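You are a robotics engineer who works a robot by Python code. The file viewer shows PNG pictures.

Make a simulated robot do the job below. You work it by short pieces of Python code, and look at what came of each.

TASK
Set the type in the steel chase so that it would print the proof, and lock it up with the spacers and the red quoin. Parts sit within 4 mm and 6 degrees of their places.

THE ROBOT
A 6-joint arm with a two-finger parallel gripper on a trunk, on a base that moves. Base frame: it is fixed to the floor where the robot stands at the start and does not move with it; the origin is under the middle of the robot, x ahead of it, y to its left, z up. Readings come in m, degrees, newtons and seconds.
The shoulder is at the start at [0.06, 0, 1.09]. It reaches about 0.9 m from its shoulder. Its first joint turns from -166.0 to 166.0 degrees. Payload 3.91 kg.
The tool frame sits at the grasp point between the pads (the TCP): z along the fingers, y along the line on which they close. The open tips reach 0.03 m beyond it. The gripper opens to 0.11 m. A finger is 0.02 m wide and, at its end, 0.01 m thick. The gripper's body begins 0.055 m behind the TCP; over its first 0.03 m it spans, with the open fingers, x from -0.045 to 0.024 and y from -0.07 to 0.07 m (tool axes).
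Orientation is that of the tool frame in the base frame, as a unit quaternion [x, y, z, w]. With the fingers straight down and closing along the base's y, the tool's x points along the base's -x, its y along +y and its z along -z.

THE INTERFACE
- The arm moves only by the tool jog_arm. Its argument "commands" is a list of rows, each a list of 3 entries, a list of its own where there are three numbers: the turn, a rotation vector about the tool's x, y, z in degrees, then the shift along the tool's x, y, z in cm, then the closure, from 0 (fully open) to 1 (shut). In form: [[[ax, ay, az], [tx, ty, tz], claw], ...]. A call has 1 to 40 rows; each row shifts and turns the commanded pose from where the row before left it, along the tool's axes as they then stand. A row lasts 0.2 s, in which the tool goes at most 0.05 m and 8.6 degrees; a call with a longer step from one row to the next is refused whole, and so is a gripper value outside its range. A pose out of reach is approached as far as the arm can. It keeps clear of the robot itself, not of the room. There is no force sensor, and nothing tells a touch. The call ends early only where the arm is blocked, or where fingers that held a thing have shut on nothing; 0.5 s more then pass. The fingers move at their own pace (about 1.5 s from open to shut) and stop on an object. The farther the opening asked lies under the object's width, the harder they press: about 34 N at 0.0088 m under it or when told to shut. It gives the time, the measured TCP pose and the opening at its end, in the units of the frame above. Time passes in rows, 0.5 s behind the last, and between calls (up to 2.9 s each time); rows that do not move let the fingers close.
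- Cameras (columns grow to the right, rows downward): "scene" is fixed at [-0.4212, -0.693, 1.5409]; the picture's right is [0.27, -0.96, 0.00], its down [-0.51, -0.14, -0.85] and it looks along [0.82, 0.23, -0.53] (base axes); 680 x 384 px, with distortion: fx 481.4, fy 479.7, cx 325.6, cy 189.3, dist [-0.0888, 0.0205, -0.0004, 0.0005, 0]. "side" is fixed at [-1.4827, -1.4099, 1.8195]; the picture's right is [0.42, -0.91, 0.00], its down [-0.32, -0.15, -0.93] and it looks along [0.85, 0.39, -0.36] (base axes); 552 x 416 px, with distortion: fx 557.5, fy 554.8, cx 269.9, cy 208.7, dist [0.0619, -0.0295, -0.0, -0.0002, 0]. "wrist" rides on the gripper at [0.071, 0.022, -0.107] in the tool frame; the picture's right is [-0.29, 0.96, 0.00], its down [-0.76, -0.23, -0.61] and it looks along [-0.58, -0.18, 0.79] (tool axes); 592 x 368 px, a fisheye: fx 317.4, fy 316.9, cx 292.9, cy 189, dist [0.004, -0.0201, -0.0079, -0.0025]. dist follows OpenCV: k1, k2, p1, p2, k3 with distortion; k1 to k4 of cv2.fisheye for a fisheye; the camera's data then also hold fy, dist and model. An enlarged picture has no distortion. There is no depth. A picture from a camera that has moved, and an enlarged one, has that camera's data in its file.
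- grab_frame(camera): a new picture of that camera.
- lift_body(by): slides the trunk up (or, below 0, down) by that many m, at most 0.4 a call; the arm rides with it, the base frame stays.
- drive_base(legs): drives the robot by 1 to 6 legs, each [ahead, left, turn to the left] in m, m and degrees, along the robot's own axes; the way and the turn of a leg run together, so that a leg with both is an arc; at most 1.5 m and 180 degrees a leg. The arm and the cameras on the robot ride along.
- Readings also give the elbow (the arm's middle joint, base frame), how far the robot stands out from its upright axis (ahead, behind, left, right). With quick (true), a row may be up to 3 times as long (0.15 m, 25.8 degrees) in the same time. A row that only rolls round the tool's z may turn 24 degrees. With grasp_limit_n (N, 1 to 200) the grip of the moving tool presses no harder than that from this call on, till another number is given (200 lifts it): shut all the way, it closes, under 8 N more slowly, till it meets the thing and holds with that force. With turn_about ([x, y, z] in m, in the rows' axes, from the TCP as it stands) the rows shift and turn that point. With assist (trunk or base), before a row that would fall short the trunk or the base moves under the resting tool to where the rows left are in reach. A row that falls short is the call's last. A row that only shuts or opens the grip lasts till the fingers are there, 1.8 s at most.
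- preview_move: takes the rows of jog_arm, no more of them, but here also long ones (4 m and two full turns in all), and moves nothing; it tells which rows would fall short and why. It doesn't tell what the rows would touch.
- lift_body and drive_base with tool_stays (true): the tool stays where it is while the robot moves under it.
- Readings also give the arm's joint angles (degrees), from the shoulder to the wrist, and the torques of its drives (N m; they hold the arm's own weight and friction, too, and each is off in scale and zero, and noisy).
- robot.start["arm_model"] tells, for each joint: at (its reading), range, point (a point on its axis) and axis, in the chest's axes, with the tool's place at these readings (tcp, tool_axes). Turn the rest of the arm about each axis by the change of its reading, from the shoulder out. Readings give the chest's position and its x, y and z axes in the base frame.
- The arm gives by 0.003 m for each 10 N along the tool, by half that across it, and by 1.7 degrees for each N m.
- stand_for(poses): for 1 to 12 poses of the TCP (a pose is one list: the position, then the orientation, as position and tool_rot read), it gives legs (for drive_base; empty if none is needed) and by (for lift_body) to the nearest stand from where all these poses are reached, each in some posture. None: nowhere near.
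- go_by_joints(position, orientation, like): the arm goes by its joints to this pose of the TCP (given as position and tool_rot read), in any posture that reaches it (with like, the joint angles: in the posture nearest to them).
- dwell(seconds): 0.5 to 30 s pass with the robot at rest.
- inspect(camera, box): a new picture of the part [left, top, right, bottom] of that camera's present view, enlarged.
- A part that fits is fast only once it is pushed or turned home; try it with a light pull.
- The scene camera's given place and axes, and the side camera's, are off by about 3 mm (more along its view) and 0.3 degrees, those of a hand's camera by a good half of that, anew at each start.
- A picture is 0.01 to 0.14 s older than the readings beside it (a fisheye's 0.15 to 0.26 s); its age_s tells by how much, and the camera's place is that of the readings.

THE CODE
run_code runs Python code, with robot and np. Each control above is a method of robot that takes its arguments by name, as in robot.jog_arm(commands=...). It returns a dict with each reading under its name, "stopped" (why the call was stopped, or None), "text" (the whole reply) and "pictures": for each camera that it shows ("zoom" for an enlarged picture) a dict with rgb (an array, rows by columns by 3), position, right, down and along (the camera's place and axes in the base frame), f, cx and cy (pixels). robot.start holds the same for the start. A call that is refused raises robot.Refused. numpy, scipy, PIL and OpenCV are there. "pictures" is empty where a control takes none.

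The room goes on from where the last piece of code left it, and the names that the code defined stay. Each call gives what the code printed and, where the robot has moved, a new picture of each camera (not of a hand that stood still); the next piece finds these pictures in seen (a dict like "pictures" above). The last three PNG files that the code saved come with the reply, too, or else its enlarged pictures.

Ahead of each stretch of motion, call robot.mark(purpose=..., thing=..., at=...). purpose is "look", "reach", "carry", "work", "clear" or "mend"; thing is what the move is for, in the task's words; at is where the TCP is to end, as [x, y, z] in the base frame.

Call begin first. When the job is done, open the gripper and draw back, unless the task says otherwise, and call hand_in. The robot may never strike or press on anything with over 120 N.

Request:
begin()

```text
The code runs in /workdir/runs/start0.
clock: 0.0
position: [0.3492, 0.0708, 1.1743]
tool_rot: [0.0, 1.0, 0.0, 0.001]
gripper_width: 0.1099
joint angles: [-13.7, -0.1, 0.0, 97.9, 0.0, 82.2, 13.7]
joint torques: [0.3, -5.94, -0.06, -6.94, 0.03, 0.07, 0.04]
elbow: [0.0314, -0.0078, 1.4524]
trunk travel left (down, up): [-0.53, 0.06]
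robot x, y, heading: [-0.0005, 0.0001, 0.0]
stands out: [0.396, 0.296, 0.296, 0.296]
chest position: [0.0016, -0.001, 1.0895]
chest axes: [[1.0, 0.0, -0.0001], [0.0, 1.0, -0.0005], [0.0001, 0.0005, 1.0]]
at 0 s; pictures: scene, wrist, side
```

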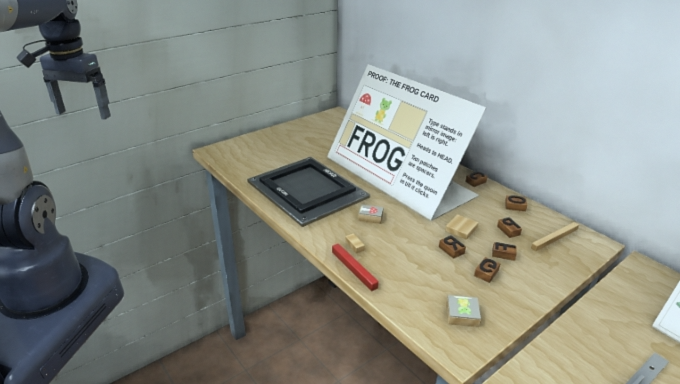

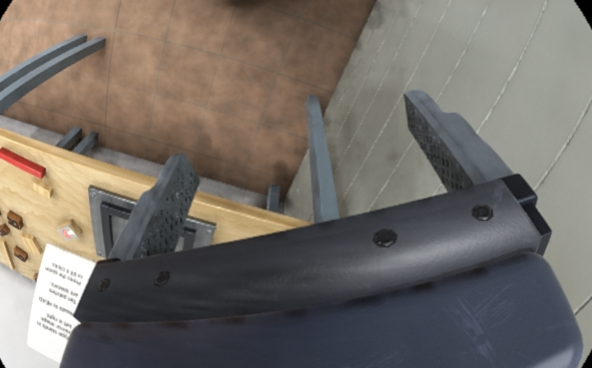

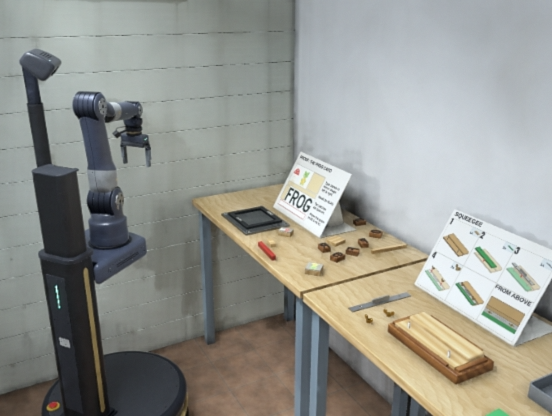

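```python
from PIL import Image
import cv2
print(robot.start.keys())
print(robot.start['arm_model'])
def zoom(cam,box,name):
    r=robot.inspect(camera=cam,box=box)
    p=r['pictures']['zoom']
    Image.fromarray(p['rgb']).save(name)
    print(name,p['rgb'].shape,{k:v for k,v in p.items() if k!='rgb'})
    return p
zp=zoom('scene',[320,55,500,225],'proof.png')
zc=zoom('scene',[240,140,390,240],'chase.png')
zt=zoom('scene',[420,160,590,290],'type.png')
```

```text
dict_keys(['stopped', 'text', 'clock', 'position', 'tool_rot', 'gripper_width', 'joint angles', 'joint torques', 'elbow', 'trunk travel left (down, up)', 'robot x, y, heading', 'stands out', 'chest position', 'chest axes', 'pictures', 'arm_model'])
{'at': [-13.71, -0.11, 0.0, 97.91, 0.0, 82.2, 13.7], 'range': [[-164.0, 164.0], [-84.0, 118.0], [0.0, 0.0], [2.0, 152.0], [-164.0, 164.0], [-115.0, 115.0], [-172.0, 172.0]], 'point': [[0.0599, -0.0005, -0.1655], [0.0599, -0.0006, 0.0002], [0.0597, -0.0007, 0.1094], [0.03, -0.008, 0.3641], [0.1296, 0.0163, 0.3198], [0.3495, 0.0699, 0.2889], [0.3495, 0.0699, 0.2189]], 'axis': [[0.0001, 0.0005, -1.0], [-0.2369, 0.9715, 0.0005], [0.0, 0.0, 0.0], [-0.2369, 0.9715, 0.0005], [0.9626, 0.2348, -0.1355], [-0.2369, 0.9715, 0.0004], [0.0001, 0.0005, -1.0]], 'slides': [False, False, False, False, False, False, False], 'tcp': [0.3495, 0.07, 0.0839], 'tool_axes': [[-1.0, -0.0001, -0.0001], [-0.0001, 1.0, 0.0005], [0.0001, 0.0005, -1.0]]}
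proof.png (385, 680, 3) {'position': array([-0.4212, -0.693 ,  1.5409]), 'right': array([ 0.2673, -0.9636,  0.    ]), 'down': array([-0.5085, -0.141 , -0.8494]), 'along': array([ 0.8185,  0.2271, -0.5277]), 'f': 1068.3, 'cx': 149.2, 'cy': 304.3, 'age_s': 0.063}
chase.png (385, 680, 3) {'position': array([-0.4212, -0.693 ,  1.5409]), 'right': array([ 0.2673, -0.9636,  0.    ]), 'down': array([-0.5085, -0.141 , -0.8494]), 'along': array([ 0.8185,  0.2271, -0.5277]), 'f': 1840.0, 'cx': 380.6, 'cy': 189.6, 'age_s': 0.063}
type.png (385, 680, 3) {'position': array([-0.4212, -0.693 ,  1.5409]), 'right': array([ 0.2673, -0.9636,  0.    ]), 'down': array([-0.5085, -0.141 , -0.8494]), 'along': array([ 0.8185,  0.2271, -0.5277]), 'f': 1379.7, 'cx': -186.0, 'cy': 86.2, 'age_s': 0.063}
at 0 s; pictures: proof.png, chase.png, type.png
```

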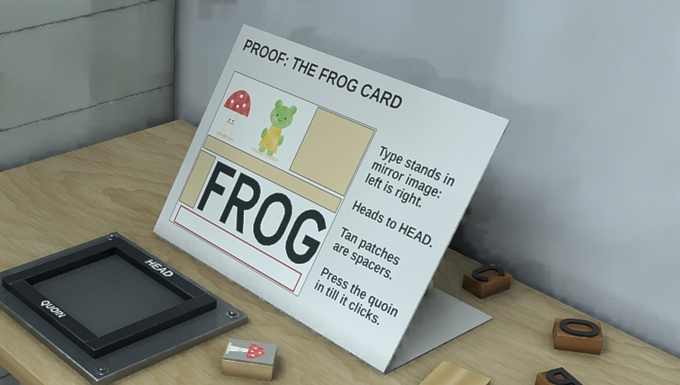

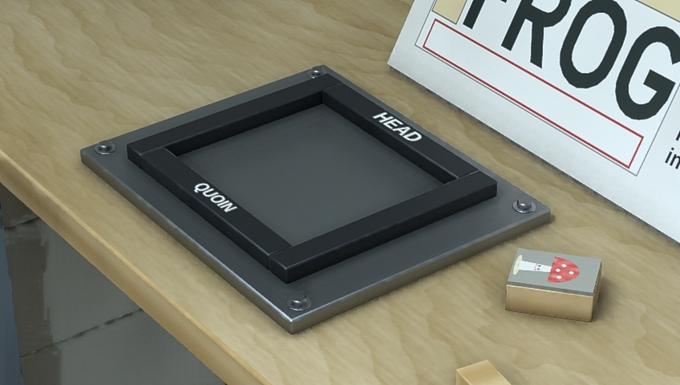

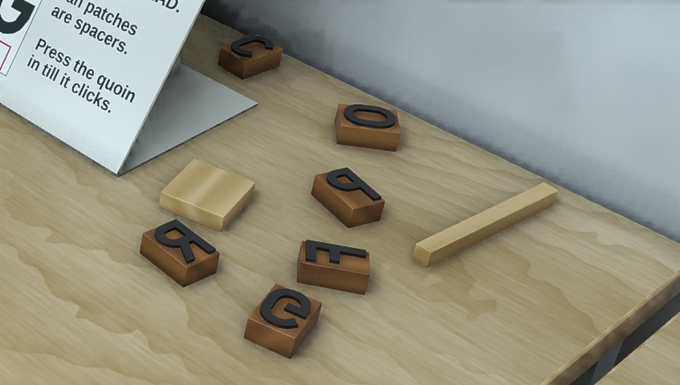

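```python
za=zoom('scene',[325,70,440,195],'proof2.png')
zb=zoom('scene',[315,195,429,300],'q.png')
zd=zoom('scene',[420,270,534,334],'frog.png')
```

```text
proof2.png (385, 680, 3) {'position': array([-0.4212, -0.693 ,  1.5409]), 'right': array([ 0.2673, -0.9636,  0.    ]), 'down': array([-0.5085, -0.141 , -0.8494]), 'along': array([ 0.8185,  0.2271, -0.5277]), 'f': 1463.7, 'cx': 165.3, 'cy': 367.4, 'age_s': 0.063}
q.png (385, 680, 3) {'position': array([-0.4212, -0.693 ,  1.5409]), 'right': array([ 0.2673, -0.9636,  0.    ]), 'down': array([-0.5085, -0.141 , -0.8494]), 'along': array([ 0.8185,  0.2271, -0.5277]), 'f': 1742.3, 'cx': 170.5, 'cy': -20.9, 'age_s': 0.063}
frog.png (385, 680, 3) {'position': array([-0.4212, -0.693 ,  1.5409]), 'right': array([ 0.2673, -0.9636,  0.    ]), 'down': array([-0.5085, -0.141 , -0.8494]), 'along': array([ 0.8185,  0.2271, -0.5277]), 'f': 2750.2, 'cx': -541.0, 'cy': -465.4, 'age_s': 0.063}
at 0 s; pictures: proof2.png, q.png, frog.png
```

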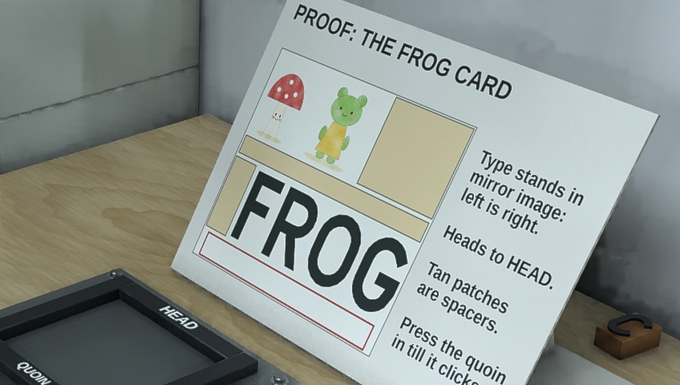

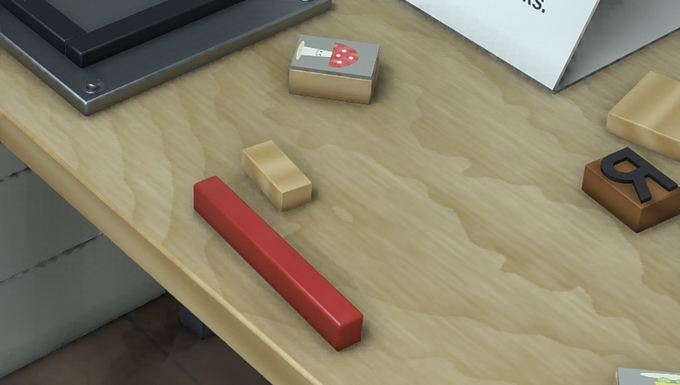

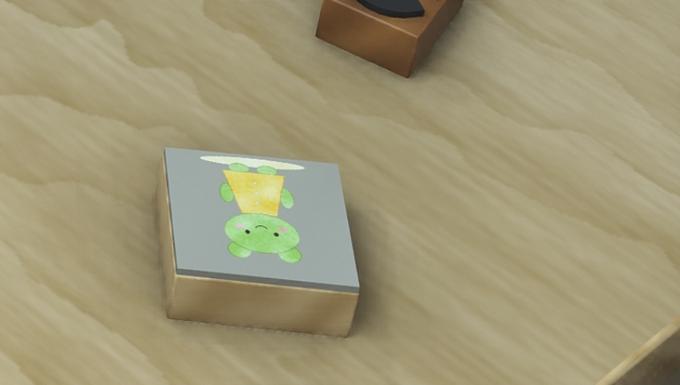

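```python
s1=zoom('side',[210,185,302,255],'s1.png')
s2=zoom('side',[300,205,412,285],'s2.png')
s3=zoom('side',[245,215,337,285],'s3.png')
```

```text
s1.png (417, 552, 3) {'position': array([-1.4827, -1.4099,  1.8195]), 'right': array([ 0.421 , -0.9071,  0.    ]), 'down': array([-0.3234, -0.1501, -0.9343]), 'along': array([ 0.8475,  0.3933, -0.3566]), 'f': 3309.1, 'cx': 358.3, 'cy': 141.0, 'age_s': 0.1}
s2.png (417, 552, 3) {'position': array([-1.4827, -1.4099,  1.8195]), 'right': array([ 0.421 , -0.9071,  0.    ]), 'down': array([-0.3234, -0.1501, -0.9343]), 'along': array([ 0.8475,  0.3933, -0.3566]), 'f': 2759.4, 'cx': -148.8, 'cy': 28.3, 'age_s': 0.1}
s3.png (417, 552, 3) {'position': array([-1.4827, -1.4099,  1.8195]), 'right': array([ 0.421 , -0.9071,  0.    ]), 'down': array([-0.3234, -0.1501, -0.9343]), 'along': array([ 0.8475,  0.3933, -0.3566]), 'f': 3309.1, 'cx': 150.9, 'cy': -37.6, 'age_s': 0.1}
at 0 s; pictures: s1.png, s2.png, s3.png
```

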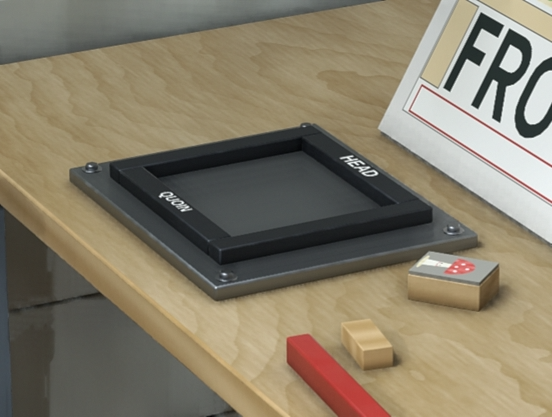

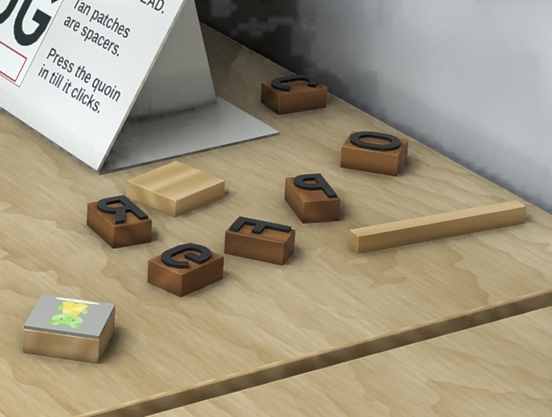

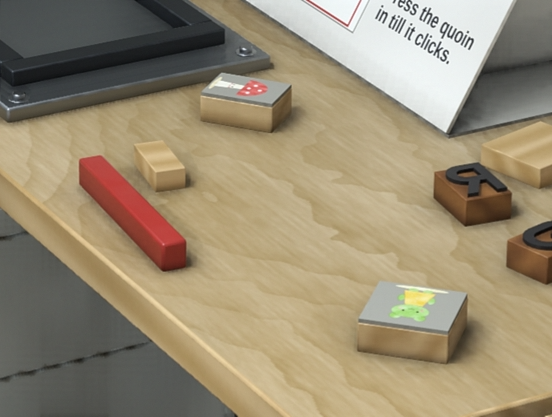

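```python
def ray(p,u,v):
    d=np.array(p['right'])*(u-p['cx'])/p['f']+np.array(p['down'])*(v-p['cy'])/p.get('fy',p['f'])+np.array(p['along'])
    return np.array(p['position']),d/np.linalg.norm(d)
def tri(*obs):
    A=np.zeros((3,3));b=np.zeros(3)
    rs=[ray(*o) for o in obs]
    for o,d in rs:
        M=np.eye(3)-np.outer(d,d);A+=M;b+=M@o
    x=np.linalg.solve(A,b)
    return x,[np.linalg.norm(np.cross(x-o,d)) for o,d in rs]
def onz(p,u,v,z):
    o,d=ray(p,u,v);return o+d*(z-o[2])/d[2]
def proj(p,X):
    X=np.asarray(X,float)-np.array(p['position'])
    z=X@np.array(p['along'])
    return np.stack([p['cx']+p['f']*(X@np.array(p['right']))/z,p['cy']+p.get('fy',p['f'])*(X@np.array(p['down']))/z],-1)
np.set_printoptions(precision=4,suppress=True,linewidth=150)
for n,o in {'screwL':((zc,104,148),(s1,91,166)),'screwN':((zc,298,301),(s1,226,275)),'screwR':((zc,524,205),(s1,452,228)),'screwF':((zc,316,72),(s1,306,126)),
 'platebotN':((zc,292,333),(s1,217,300)),
 'cardL':((zc,388,64),(s1,379,129)),'cardR':((zt,118,175),(s2,99,173)),'cardback':((zt,257,104),(s2,279,133)),
 'frogbot':((zd,349,336),(s3,447,363)),'frogtop':((zd,165,148),(s3,379,282)),'quoinbot':((zb,337,350),(s3,164,270)),'Gbot':((zt,290,358),(s2,181,296)),'longbot':((zt,424,267),(s2,358,252))}.items():
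    print(n,*tri(*o))
print({k:{kk:vv for kk,vv in v.items() if kk!='rgb'} for k,v in robot.start['pictures'].items()})
```

```text
screwL [ 0.6086 -0.2067  0.88  ] [np.float64(0.0028552856476396025), np.float64(0.002855285647639837)]
screwN [ 0.4786 -0.3915  0.8714] [np.float64(0.0025417028891786203), np.float64(0.0025417028891789022)]
screwR [ 0.6298 -0.5049  0.8706] [np.float64(0.002830436833894899), np.float64(0.002830436833894763)]
screwF [ 0.7753 -0.3121  0.8715] [np.float64(0.003931468973232919), np.float64(0.003931468973232753)]
platebotN [ 0.4616 -0.3927  0.8587] [np.float64(0.00250741379681696), np.float64(0.0025074137968168755)]
cardL [ 0.8237 -0.3558  0.8596] [np.float64(0.003280257117898452), np.float64(0.00328025711789816)]
cardR [ 0.577  -0.6874  0.8552] [np.float64(0.0023475488007660963), np.float64(0.002347548800766067)]
cardback [ 0.7297 -0.8017  0.8534] [np.float64(0.0028259294580651986), np.float64(0.0028259294580651375)]
frogbot [ 0.2511 -0.8058  0.8549] [np.float64(0.0022040090590065326), np.float64(0.002204009059006432)]
frogtop [ 0.2981 -0.7421  0.8764] [np.float64(0.0019412260724715215), np.float64(0.0019412260724718212)]
quoinbot [ 0.2926 -0.5931  0.8563] [np.float64(0.002624147423901697), np.float64(0.0026241474239013106)]
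Gbot [ 0.3832 -0.8261  0.854 ] [np.float64(0.0024788733728452997), np.float64(0.002478873372845499)]
longbot [ 0.5221 -0.9296  0.8517] [np.float64(0.003198380637943759), np.float64(0.003198380637943521)]
{'scene': {'position': array([-0.4212, -0.693 ,  1.5409]), 'right': array([ 0.2673, -0.9636,  0.    ]), 'down': array([-0.5085, -0.141 , -0.8494]), 'along': array([ 0.8185,  0.2271, -0.5277]), 'f': 481.4, 'cx': 325.6, 'cy': 189.3, 'fy': 479.7, 'dist': array([-0.0888,  0.0205, -0.0004,  0.0005,  0.    ]), 'model': 'radial', 'age_s': 0.063}, 'wrist': {'position': array([0.2785, 0.0937, 1.2819]), 'right': array([ 0.2892,  0.9573, -0.0018]), 'down': array([ 0.7599, -0.2284,  0.6085]), 'along': array([ 0.5821, -0.1774, -0.7935]), 'f': 317.4, 'cx': 292.9, 'cy': 189.0, 'fy': 316.9, 'dist': array([ 0.004 , -0.0201, -0.0079, -0.0025]), 'model': 'fisheye', 'age_s': 0.2}, 'side': {'position': array([-1.4827, -1.4099,  1.8195]), 'right': array([ 0.421 , -0.9071,  0.    ]), 'down': array([-0.3234, -0.1501, -0.9343]), 'along': array([ 0.8475,  0.3933, -0.3566]), 'f': 557.5, 'cx': 269.9, 'cy': 208.7, 'fy': 554.8, 'dist': array([ 0.0619, -0.0295, -0.    , -0.0002,  0.    ]), 'model': 'radial', 'age_s': 0.1}}
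at 0 s; pictures: none, as the robot has not moved
```

```python
tiles=[]
for l in range(180,640,100):
    for t in range(100,384,56):
        box=[l,min(t,320),l+113,min(t,320)+64]
        tiles.append(robot.inspect(camera='scene',box=box)['pictures']['zoom'])
def topview(pics,z,x0,x1,y0,y1,res):
    # image: up = +x, left = +y
    xs=np.arange(x1,x0,-res);ys=np.arange(y1,y0,-res)
    X,Y=np.meshgrid(xs,ys,indexing='ij')
    P=np.stack([X,Y,np.full_like(X,z)],-1)
    out=np.zeros(X.shape+(3,),np.uint8)
    for p in pics:
        uv=proj(p,P).astype(np.float32)
        h,w=p['rgb'].shape[:2]
        m=(uv[...,0]>1)&(uv[...,0]<w-2)&(uv[...,1]>1)&(uv[...,1]<h-2)
        if m.any():
            im=cv2.remap(p['rgb'],uv[...,0],uv[...,1],cv2.INTER_LINEAR)
            out[m]=im[m]
    return out
im=topview(tiles,0.875,0.1,1.1,-1.15,0.0,0.001)
for x in np.arange(0.1,1.1,0.1):
    r=int((1.1-x)/0.001);cv2.line(im,(0,r),(15,r),(255,255,0));cv2.putText(im,'%.1f'%x,(15,r),0,0.5,(255,255,0))
for y in np.arange(-1.1,0,0.1):
    c=int((0-y)/0.001);cv2.line(im,(c,0),(c,15),(255,255,0));cv2.putText(im,'%.1f'%y,(c,28),0,0.5,(255,255,0))
Image.fromarray(im).save('top.png')
```

```text
Traceback (most recent call last):
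  File "code5", line 6, in <module>
    tiles.append(robot.inspect(camera='scene',box=box)['pictures']['zoom'])
                 ~~~~~~~~~~~~~^^^^^^^^^^^^^^^^^^^^^^^^
Refused: 693 is not a number from 0 to 680
at 0 s; pictures: 032_zoom.png, 033_zoom.png, 034_zoom.png
```

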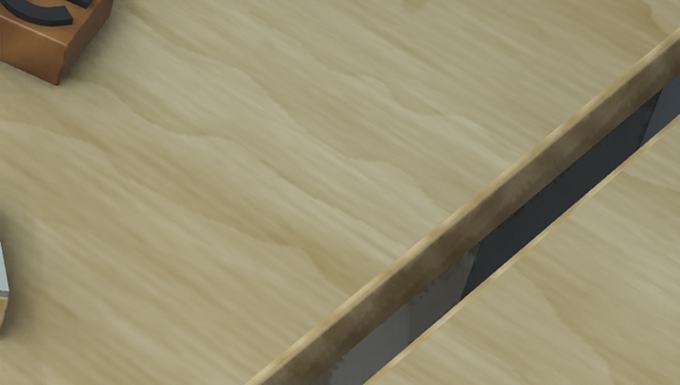

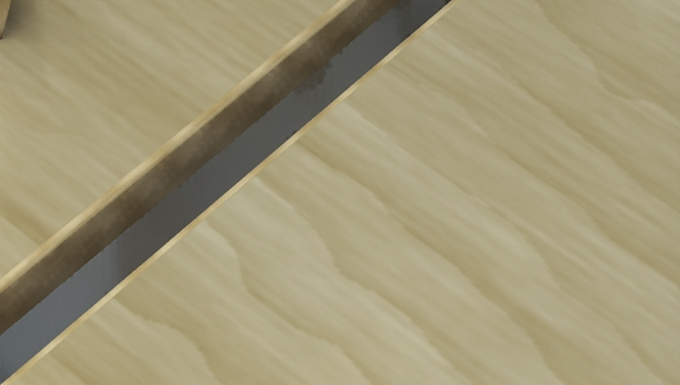

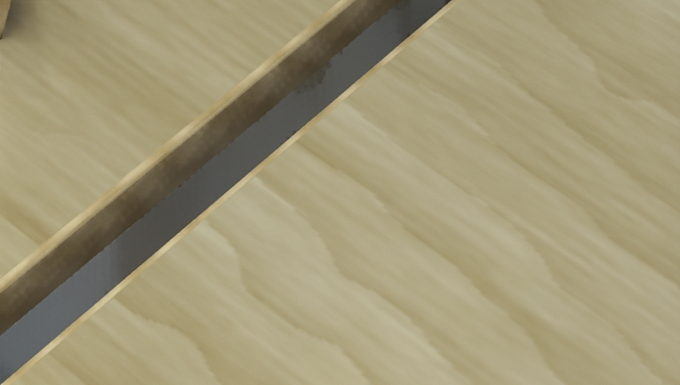

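```python
for t in range(100,384,56):
    tiles.append(robot.inspect(camera='scene',box=[567,min(t,320),680,min(t,320)+64])['pictures']['zoom'])
def topview(pics,z,x0,x1,y0,y1,res):
    xs=np.arange(x1,x0,-res);ys=np.arange(y1,y0,-res)
    X,Y=np.meshgrid(xs,ys,indexing='ij')
    P=np.stack([X,Y,np.full_like(X,z)],-1)
    out=np.zeros(X.shape+(3,),np.uint8)
    for p in pics:
        uv=proj(p,P).astype(np.float32)
        h,w=p['rgb'].shape[:2]
        m=(uv[...,0]>1)&(uv[...,0]<w-2)&(uv[...,1]>1)&(uv[...,1]<h-2)
        if m.any():
            im=cv2.remap(p['rgb'],uv[...,0],uv[...,1],cv2.INTER_LINEAR)
            out[m]=im[m]
    return out
im=topview(tiles,0.875,0.1,1.1,-1.15,0.0,0.001)
for x in np.arange(0.1,1.1,0.1):
    r=int((1.1-x)/0.001);cv2.line(im,(0,r),(15,r),(255,255,0));cv2.putText(im,'%.1f'%x,(15,r),0,0.5,(255,255,0))
for y in np.arange(-1.1,0,0.1):
    c=int((0-y)/0.001);cv2.line(im,(c,0),(c,15),(255,255,0));cv2.putText(im,'%.1f'%y,(c,28),0,0.5,(255,255,0))
Image.fromarray(im).save('top.png')
```

```text
at 0 s; pictures: top.png
```

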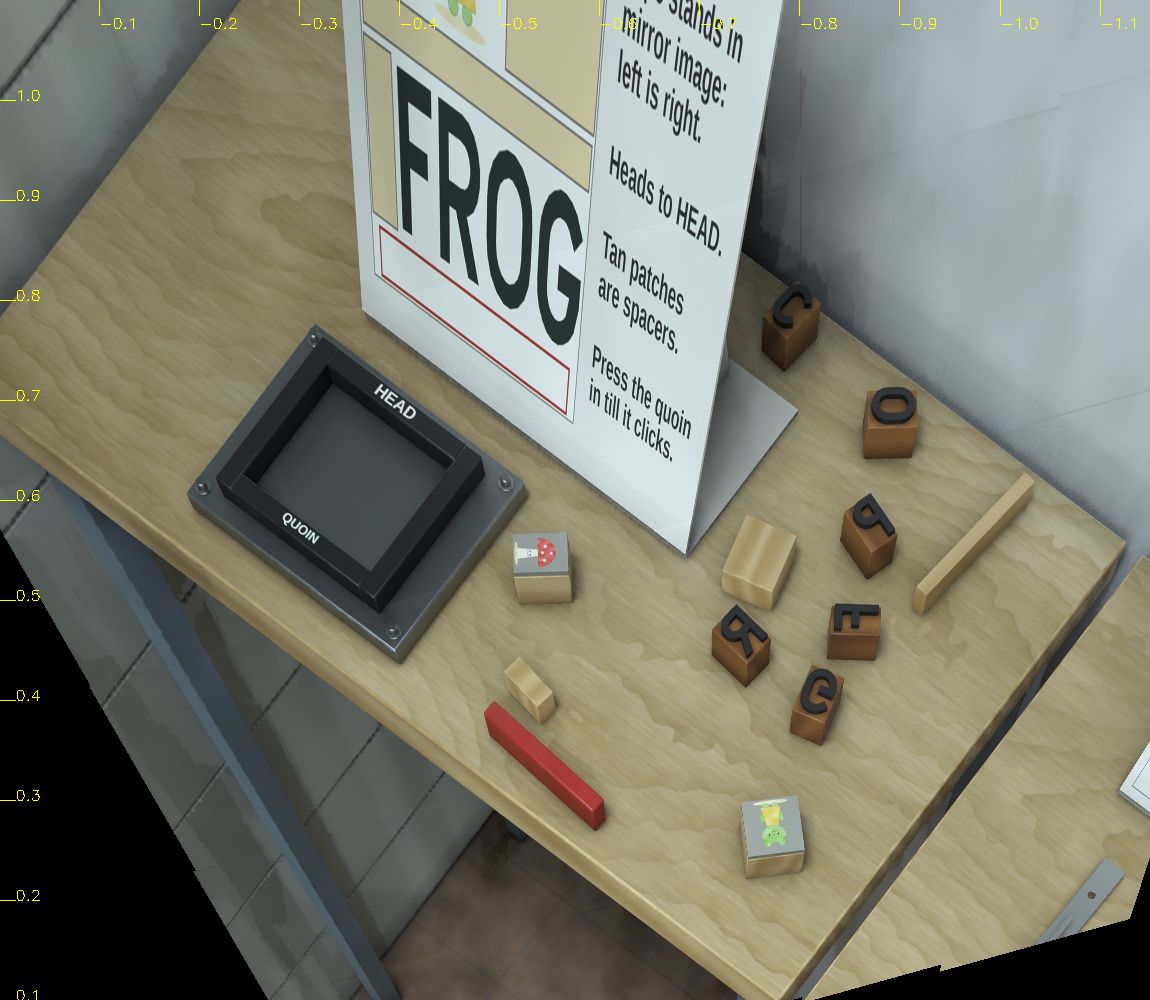

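```python
src=np.float32([[281,48],[477,127.5],[368.5,356.5],[193,253]])
W,H=750,690
M=cv2.getPerspectiveTransform(src,np.float32([[50,50],[50+W,50],[50+W,50+H],[50,50+H]]))
Image.fromarray(cv2.warpPerspective(za['rgb'],M,(W+100,H+100),flags=cv2.INTER_CUBIC)).save('proofrect.png')
def zoom2(cam,cx,cy,name,w=113,h=64,s=2):
    p=robot.inspect(camera=cam,box=[int(cx-w/2),int(cy-h/2),int(cx-w/2)+w,int(cy-h/2)+h])['pictures']['zoom']
    if name: Image.fromarray(cv2.resize(p['rgb'],None,fx=s,fy=s,interpolation=cv2.INTER_CUBIC)).save(name)
    return p
zc2=zoom2('scene',308,190,'chase2.png',w=128,h=72)
```

```text
at 0 s; pictures: proofrect.png, chase2.png
```

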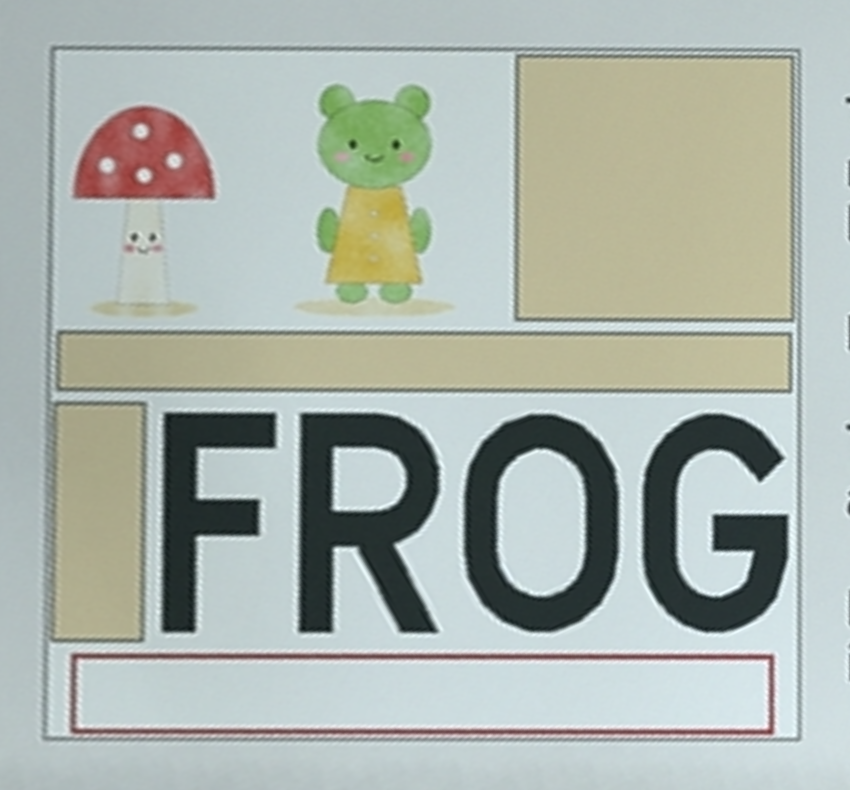

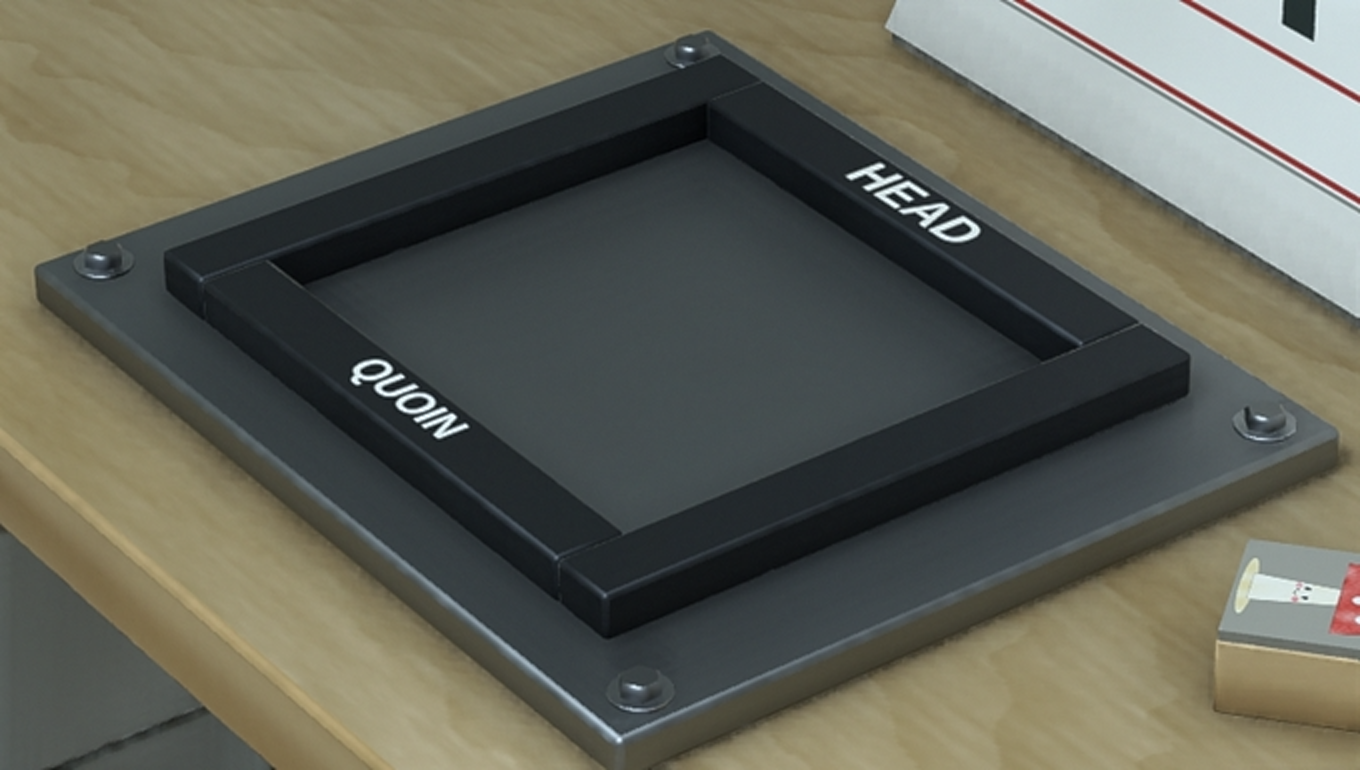

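```python
pA=zoom2('scene',362,227,'pA.png')
pB=zoom2('scene',357,267,'pB.png')
pC=zoom2('scene',478,243,'pC.png',w=141,h=80)
```

```text
at 0 s; pictures: pA.png, pB.png, pC.png
```

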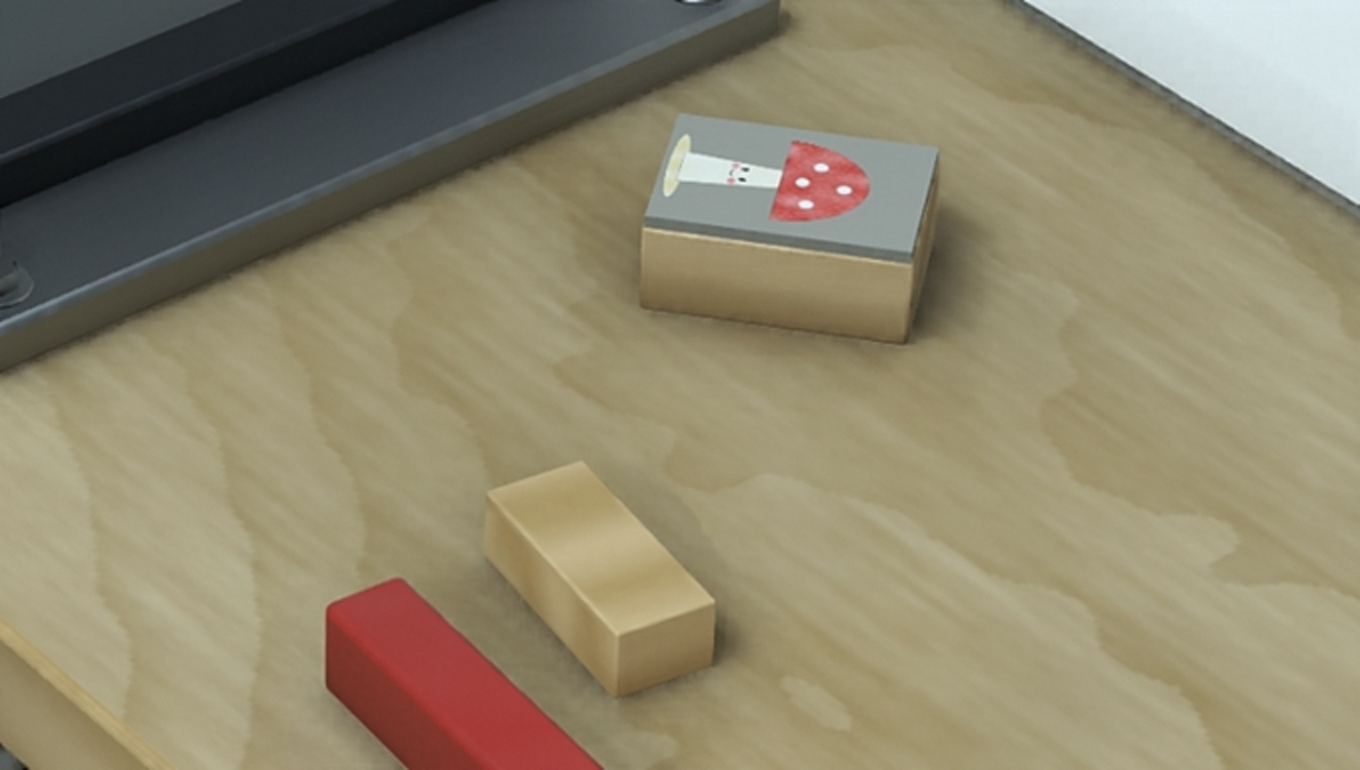

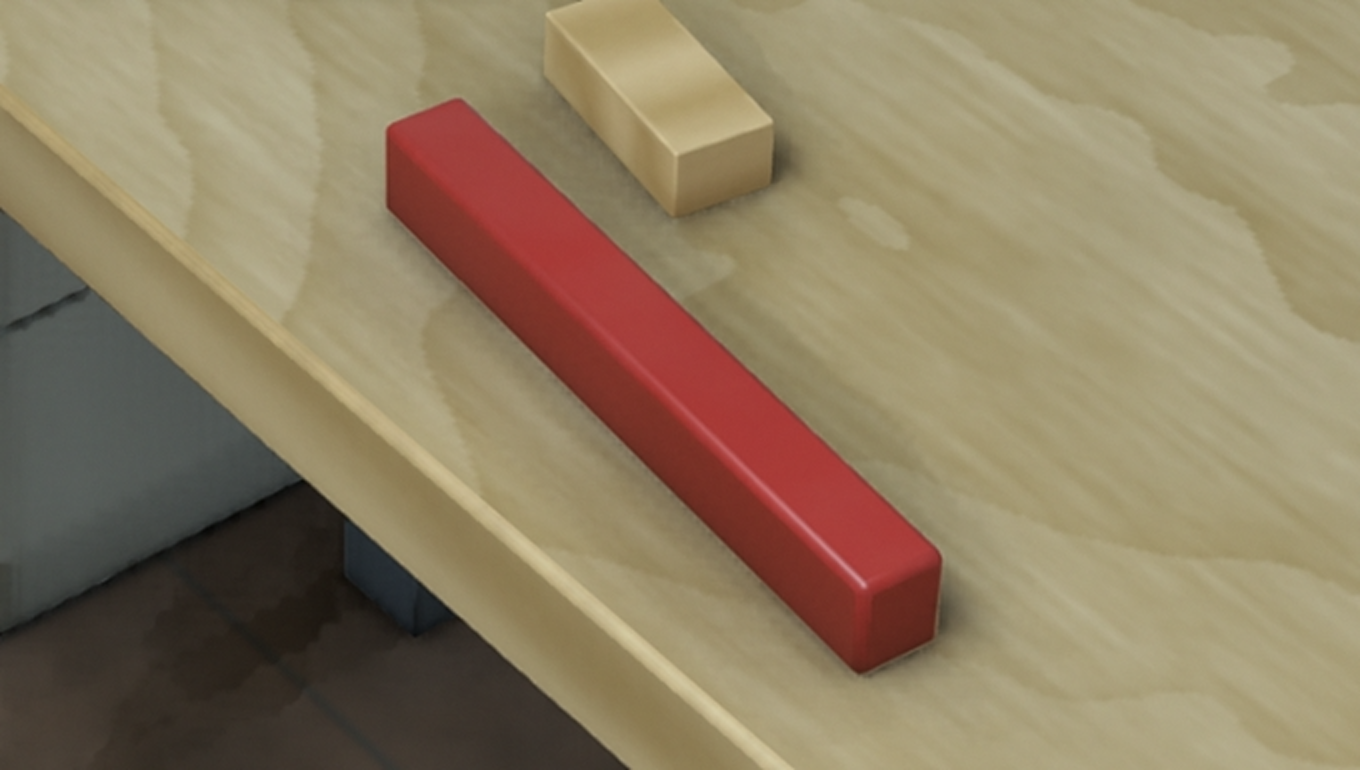

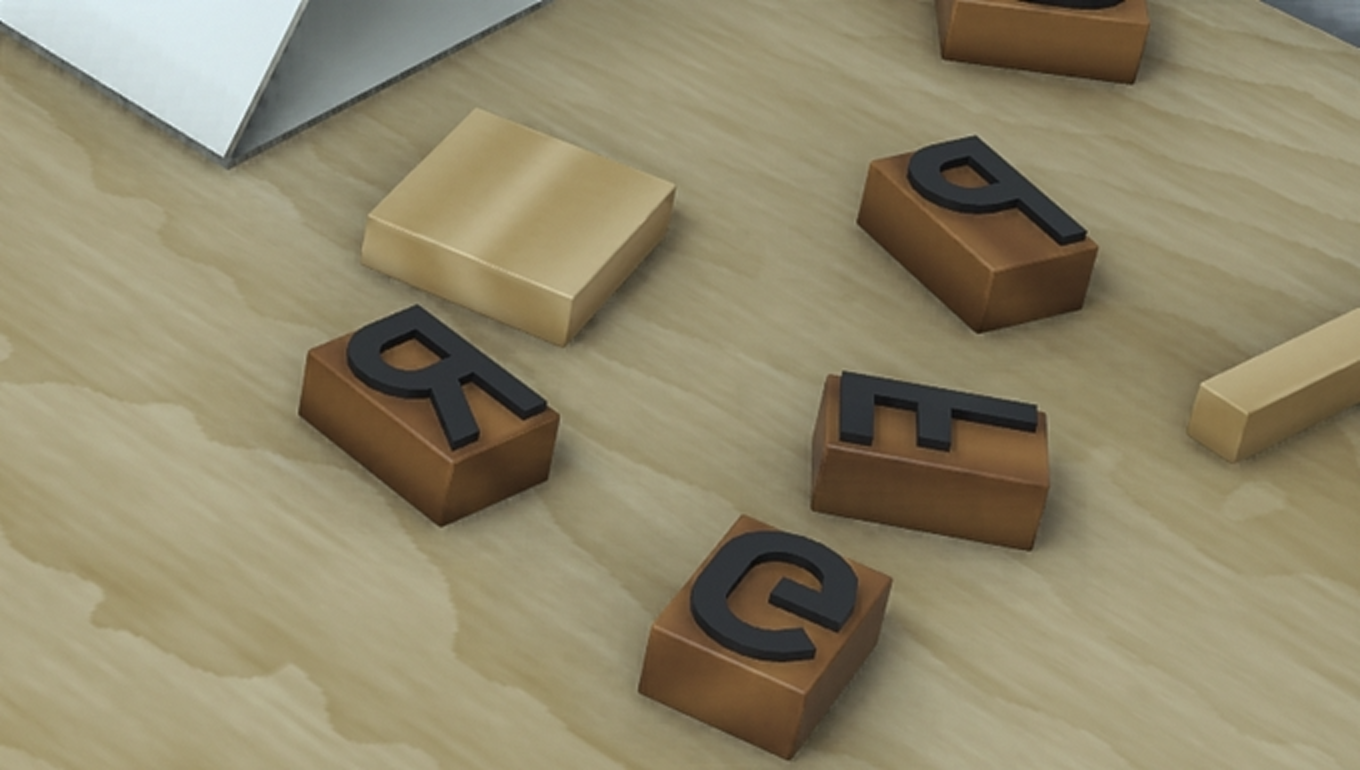

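```python
pD=zoom2('scene',540,222,'pD.png')
pE=zoom2('scene',470,305,'pE.png')
pF=zoom2('scene',490,195,'pF.png')
```

```text
at 0 s; pictures: pD.png, pE.png, pF.png
```

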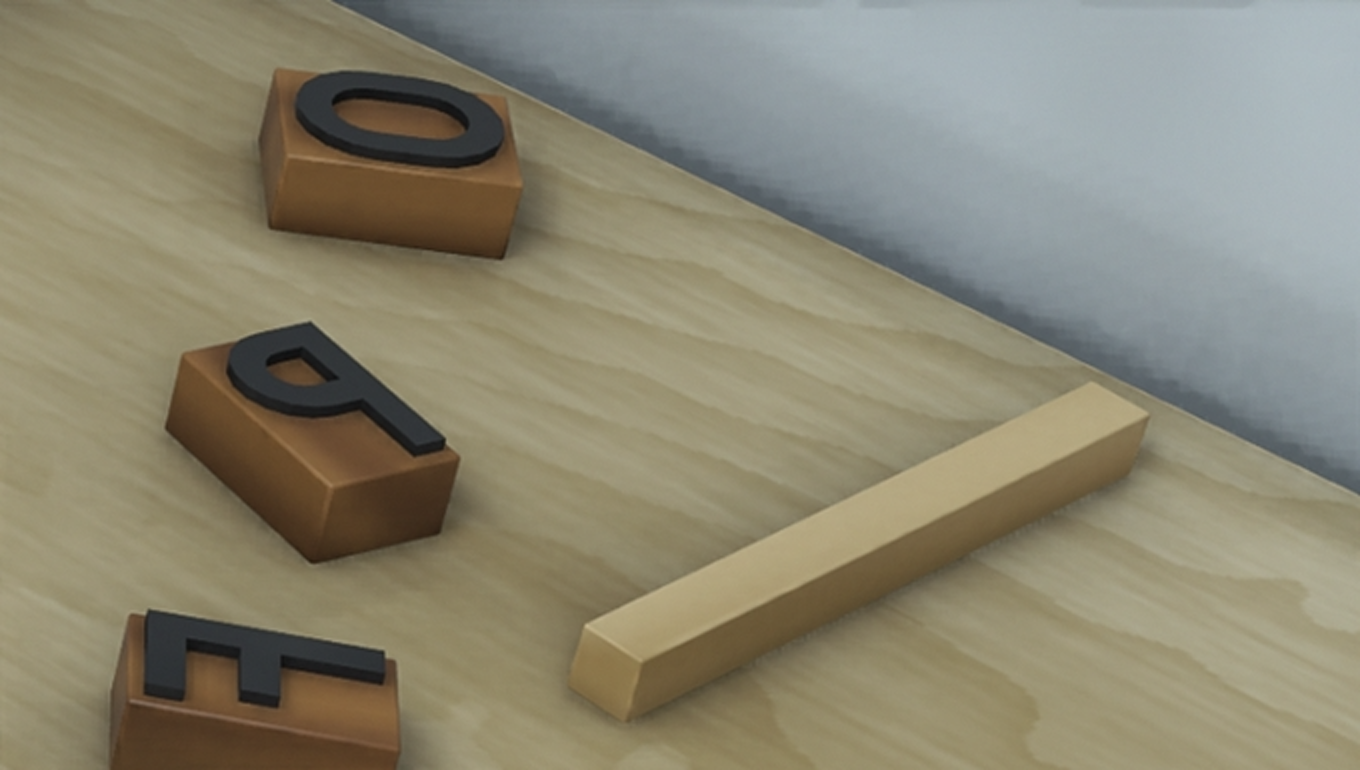

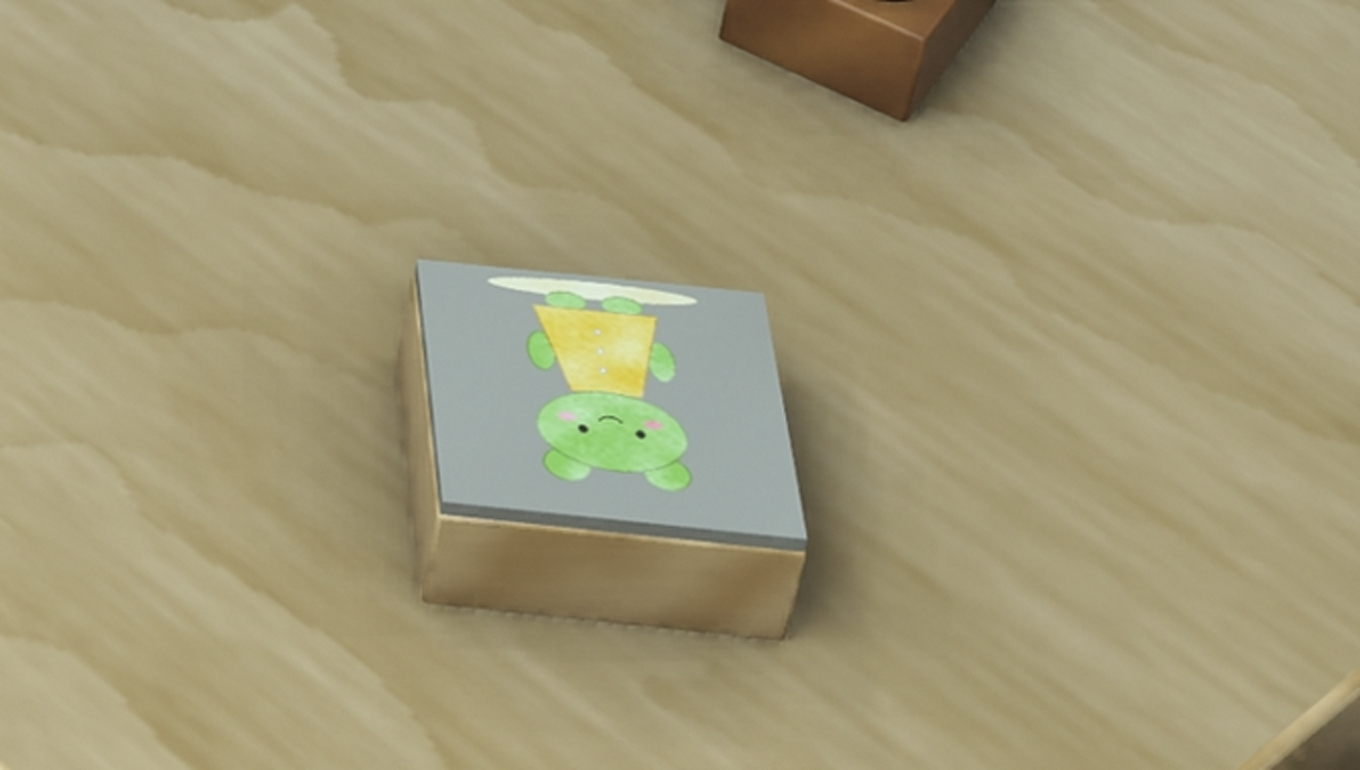

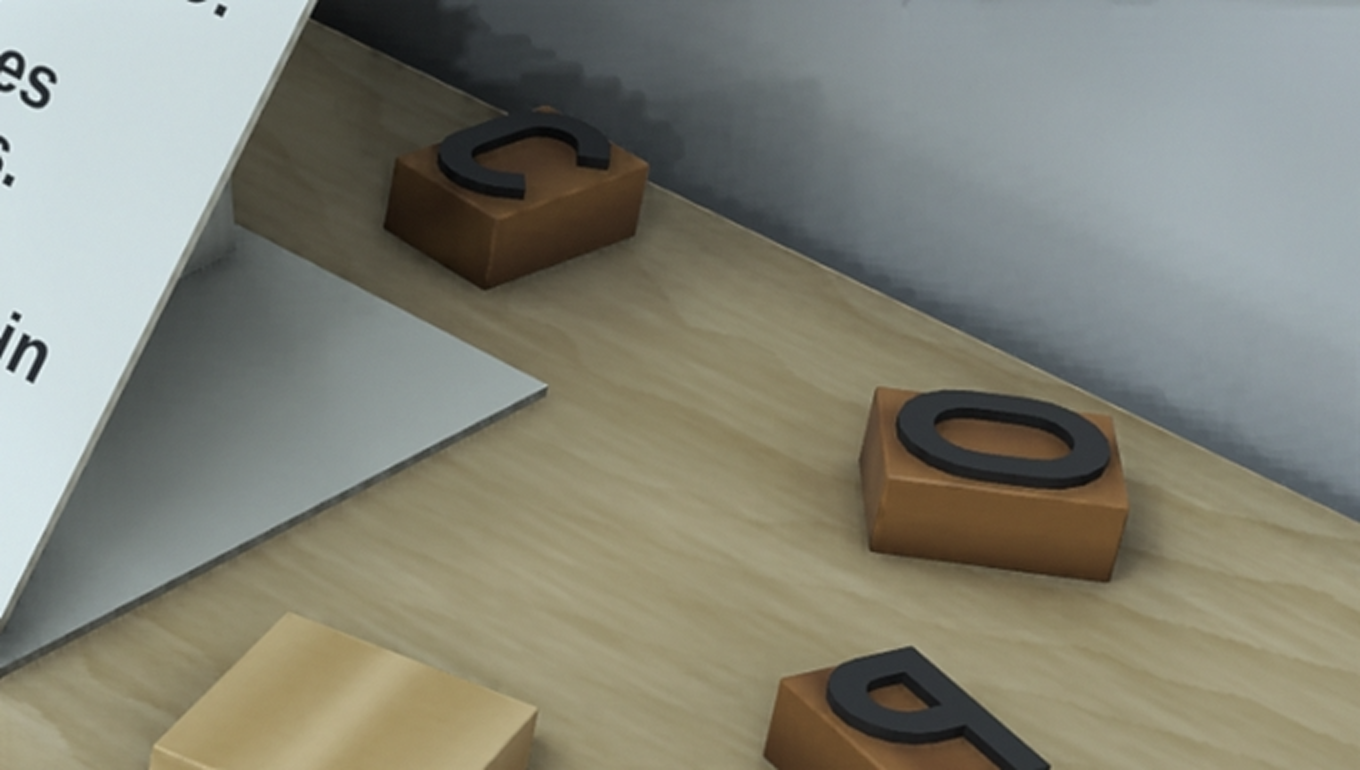

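```python
from scipy.optimize import least_squares
from scipy.spatial.transform import Rotation as Rot
ZT=0.855
def corner(q,sx,sy,t,z0):
    x,y,a,w,l,h=q
    hv=np.array([np.cos(a),np.sin(a)]);rv=np.array([np.sin(a),-np.cos(a)])
    return np.r_[np.array([x,y])+rv*sx*w/2+hv*sy*l/2,z0+t*h]
def fitbox(p,pts,z0,s=2):
    c=np.mean([onz(p,(u+.5)/s-.5,(v+.5)/s-.5,z0+0.02) for _,_,_,u,v in pts],0)
    best=None
    for a in [0,1.5,3,-1.5]:
        f=lambda q:np.concatenate([proj(p,corner(q,sx,sy,t,z0))-(np.array([u,v])+.5)/s+.5 for sx,sy,t,u,v in pts])
        r=least_squares(f,[c[0],c[1],a,.04,.04,.02],bounds=([-5,-5,-9,0,0,0],[5,5,9,1,1,1]))
        if best is None or r.cost<best.cost:best=r
    return best.x,np.sqrt(np.mean(best.fun**2))
OBS={
'mush':(pA,[(-1,-1,1,680,114),(-1,1,1,939,147),(1,1,1,912,252),(1,-1,1,644,217),(1,-1,0,640,306),(1,1,0,906,343)]),
'small':(pA,[(-1,1,1,487,492),(1,1,1,582,461),(1,-1,1,715,600),(-1,-1,1,618,635),(-1,-1,0,617,696),(1,-1,0,712,664),(-1,1,0,485,553)]),
'quoin':(pB,[(-1,-1,1,386,125),(-1,1,1,460,96),(1,1,1,943,553),(1,-1,1,866,590),(1,-1,0,862,676),(1,1,0,936,640),(-1,-1,0,386,207)]),
'square':(pC,[(-1,1,1,477,108),(1,1,1,677,185),(1,-1,1,573,297),(-1,-1,1,369,216),(1,-1,0,566,346),(-1,-1,0,361,263)]),
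'R':(pC,[(-1,1,1,308,350),(-1,-1,1,453,463),(1,-1,1,560,414),(-1,1,0,299,414),(-1,-1,0,442,526),(1,-1,0,549,479)]),
'F':(pC,[(1,1,1,828,376),(1,-1,1,1046,412),(-1,-1,1,1048,486),(-1,1,1,826,449),(-1,1,0,812,511),(-1,-1,0,1032,550)]),
'G':(pC,[(1,-1,1,742,515),(-1,-1,1,893,578),(-1,1,1,805,692),(1,1,1,653,626),(1,1,0,639,691),(-1,1,0,790,759)]),
'O':(pD,[(1,1,1,277,69),(1,-1,1,507,97),(-1,-1,1,522,184),(-1,1,1,287,155),(-1,1,0,270,227),(-1,-1,0,504,259)]),
'P':(pD,[(-1,1,1,183,354),(-1,-1,1,331,487),(1,-1,1,459,457),(-1,1,0,166,427),(-1,-1,0,313,563),(1,-1,0,440,532)]),
'long':(pD,[(-1,1,1,586,624),(1,1,1,1091,381),(1,-1,1,1149,414),(-1,-1,1,642,661),(-1,1,0,569,684),(-1,-1,0,627,722),(1,-1,0,1131,473)]),
'frog':(pE,[(1,-1,1,417,260),(-1,-1,1,763,294),(-1,1,1,807,539),(1,1,1,442,501),(1,1,0,423,601),(-1,1,0,785,639)]),
'plate':(zc2,[(-1,-1,1,35,268),(-1,1,1,708,30),(1,1,1,1338,430),(1,-1,1,620,742),(-1,-1,0,38,300),(1,1,0,1336,463)]),
}
B={}
def show(n,q,e=0): print('%-7s x %.4f y %.4f head %.1f  w %.1f l %.1f h %.1f  err %.2f'%(n,q[0],q[1],(np.degrees(q[2])+180)%360-180,q[3]*1e3,q[4]*1e3,q[5]*1e3,e))
for n,(p,pts) in OBS.items():
    B[n],e=fitbox(p,pts,ZT);show(n,B[n],e)
OBS2={'outer':(zc2,[(-1,-1,1,164,252),(-1,1,1,720,54),(1,1,1,1190,352),(1,-1,1,607,595),(1,-1,0,608,639),(1,1,0,1188,394),(-1,-1,0,166,291)]),
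'inner':(zc2,[(-1,-1,1,271,260),(-1,1,1,708,102),(1,1,1,1082,345),(1,-1,1,622,534),(-1,1,0,708,139)])}
for n,(p,pts) in OBS2.items():
    B[n],e=fitbox(p,pts,ZT+B['plate'][5]);show(n,B[n],e)
# card corners
for n,o in {'cardTL':((zp,243,24),),'cardTR':((zp,509,119),)}.items(): pass
s4=zoom('side',[255,140,375,245],'s4.png')
```

```text
mush    x 0.5444 y -0.5406 head -88.2  w 39.0 l 54.6 h 22.3  err 0.38
small   x 0.4254 y -0.5268 head 43.4  w 21.0 l 48.8 h 14.8  err 0.29
quoin   x 0.3453 y -0.5432 head -42.0  w 147.2 l 16.2 h 19.7  err 0.29
square  x 0.5550 y -0.7599 head -23.2  w 54.9 l 60.9 h 14.8  err 0.37
R       x 0.4672 y -0.7412 head 46.4  w 34.1 l 48.9 h 19.3  err 0.29
F       x 0.4808 y -0.8556 head 88.7  w 28.4 l 49.0 h 18.9  err 0.42
G       x 0.4074 y -0.8181 head 156.6  w 35.0 l 48.6 h 19.2  err 0.31
O       x 0.6925 y -0.8927 head 91.2  w 36.2 l 49.0 h 19.5  err 0.32
P       x 0.5781 y -0.8708 head 34.3  w 31.0 l 48.7 h 19.0  err 0.24
long    x 0.5741 y -0.9778 head 46.4  w 157.8 l 13.5 h 15.0  err 0.41
frog    x 0.2715 y -0.7722 head -172.5  w 56.7 l 54.3 h 22.7  err 0.30
plate   x 0.6285 y -0.3496 head -37.0  w 264.9 l 216.5 h 9.9  err 0.21
outer   x 0.6307 y -0.3489 head -37.0  w 198.2 l 176.9 h 12.0  err 0.34
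inner   x 0.6310 y -0.3490 head -37.2  w 158.7 l 139.0 h 11.4  err 0.59
s4.png (417, 552, 3) {'position': array([-1.4827, -1.4099,  1.8195]), 'right': array([ 0.421 , -0.9071,  0.    ]), 'down': array([-0.3234, -0.1501, -0.9343]), 'along': array([ 0.8475,  0.3933, -0.3566]), 'f': 2206.1, 'cx': 97.9, 'cy': 272.9, 'age_s': 0.1}
at 0 s; pictures: s4.png
```

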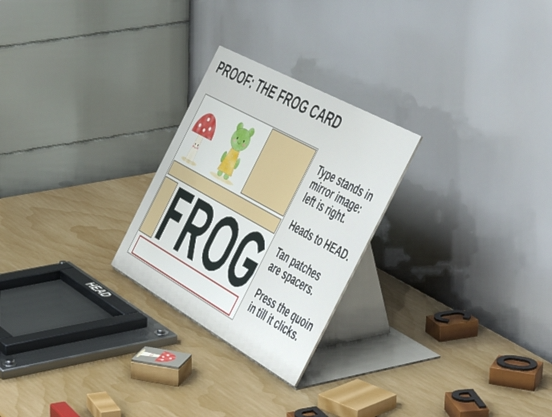

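```python
g1=zoom2('scene',70,80,'g1.png',w=140,h=90)
g2=zoom2('side',130,290,'g2.png',w=260,h=250)
g3=zoom2('scene',100,270,'g3.png',w=200,h=220)
print('cardTL',tri((zp,243,24),(s4,220,46)));print('cardTR',tri((zp,509,119),(s4,421,135)))
```

```text
cardTL (array([ 0.9651, -0.4384,  1.1109]), [np.float64(0.00314237886962731), np.float64(0.003142378869626981)])
cardTR (array([ 0.6999, -0.7755,  1.1162]), [np.float64(0.0029249376570774656), np.float64(0.0029249376570774192)])
at 0 s; pictures: g1.png, g2.png, g3.png
```

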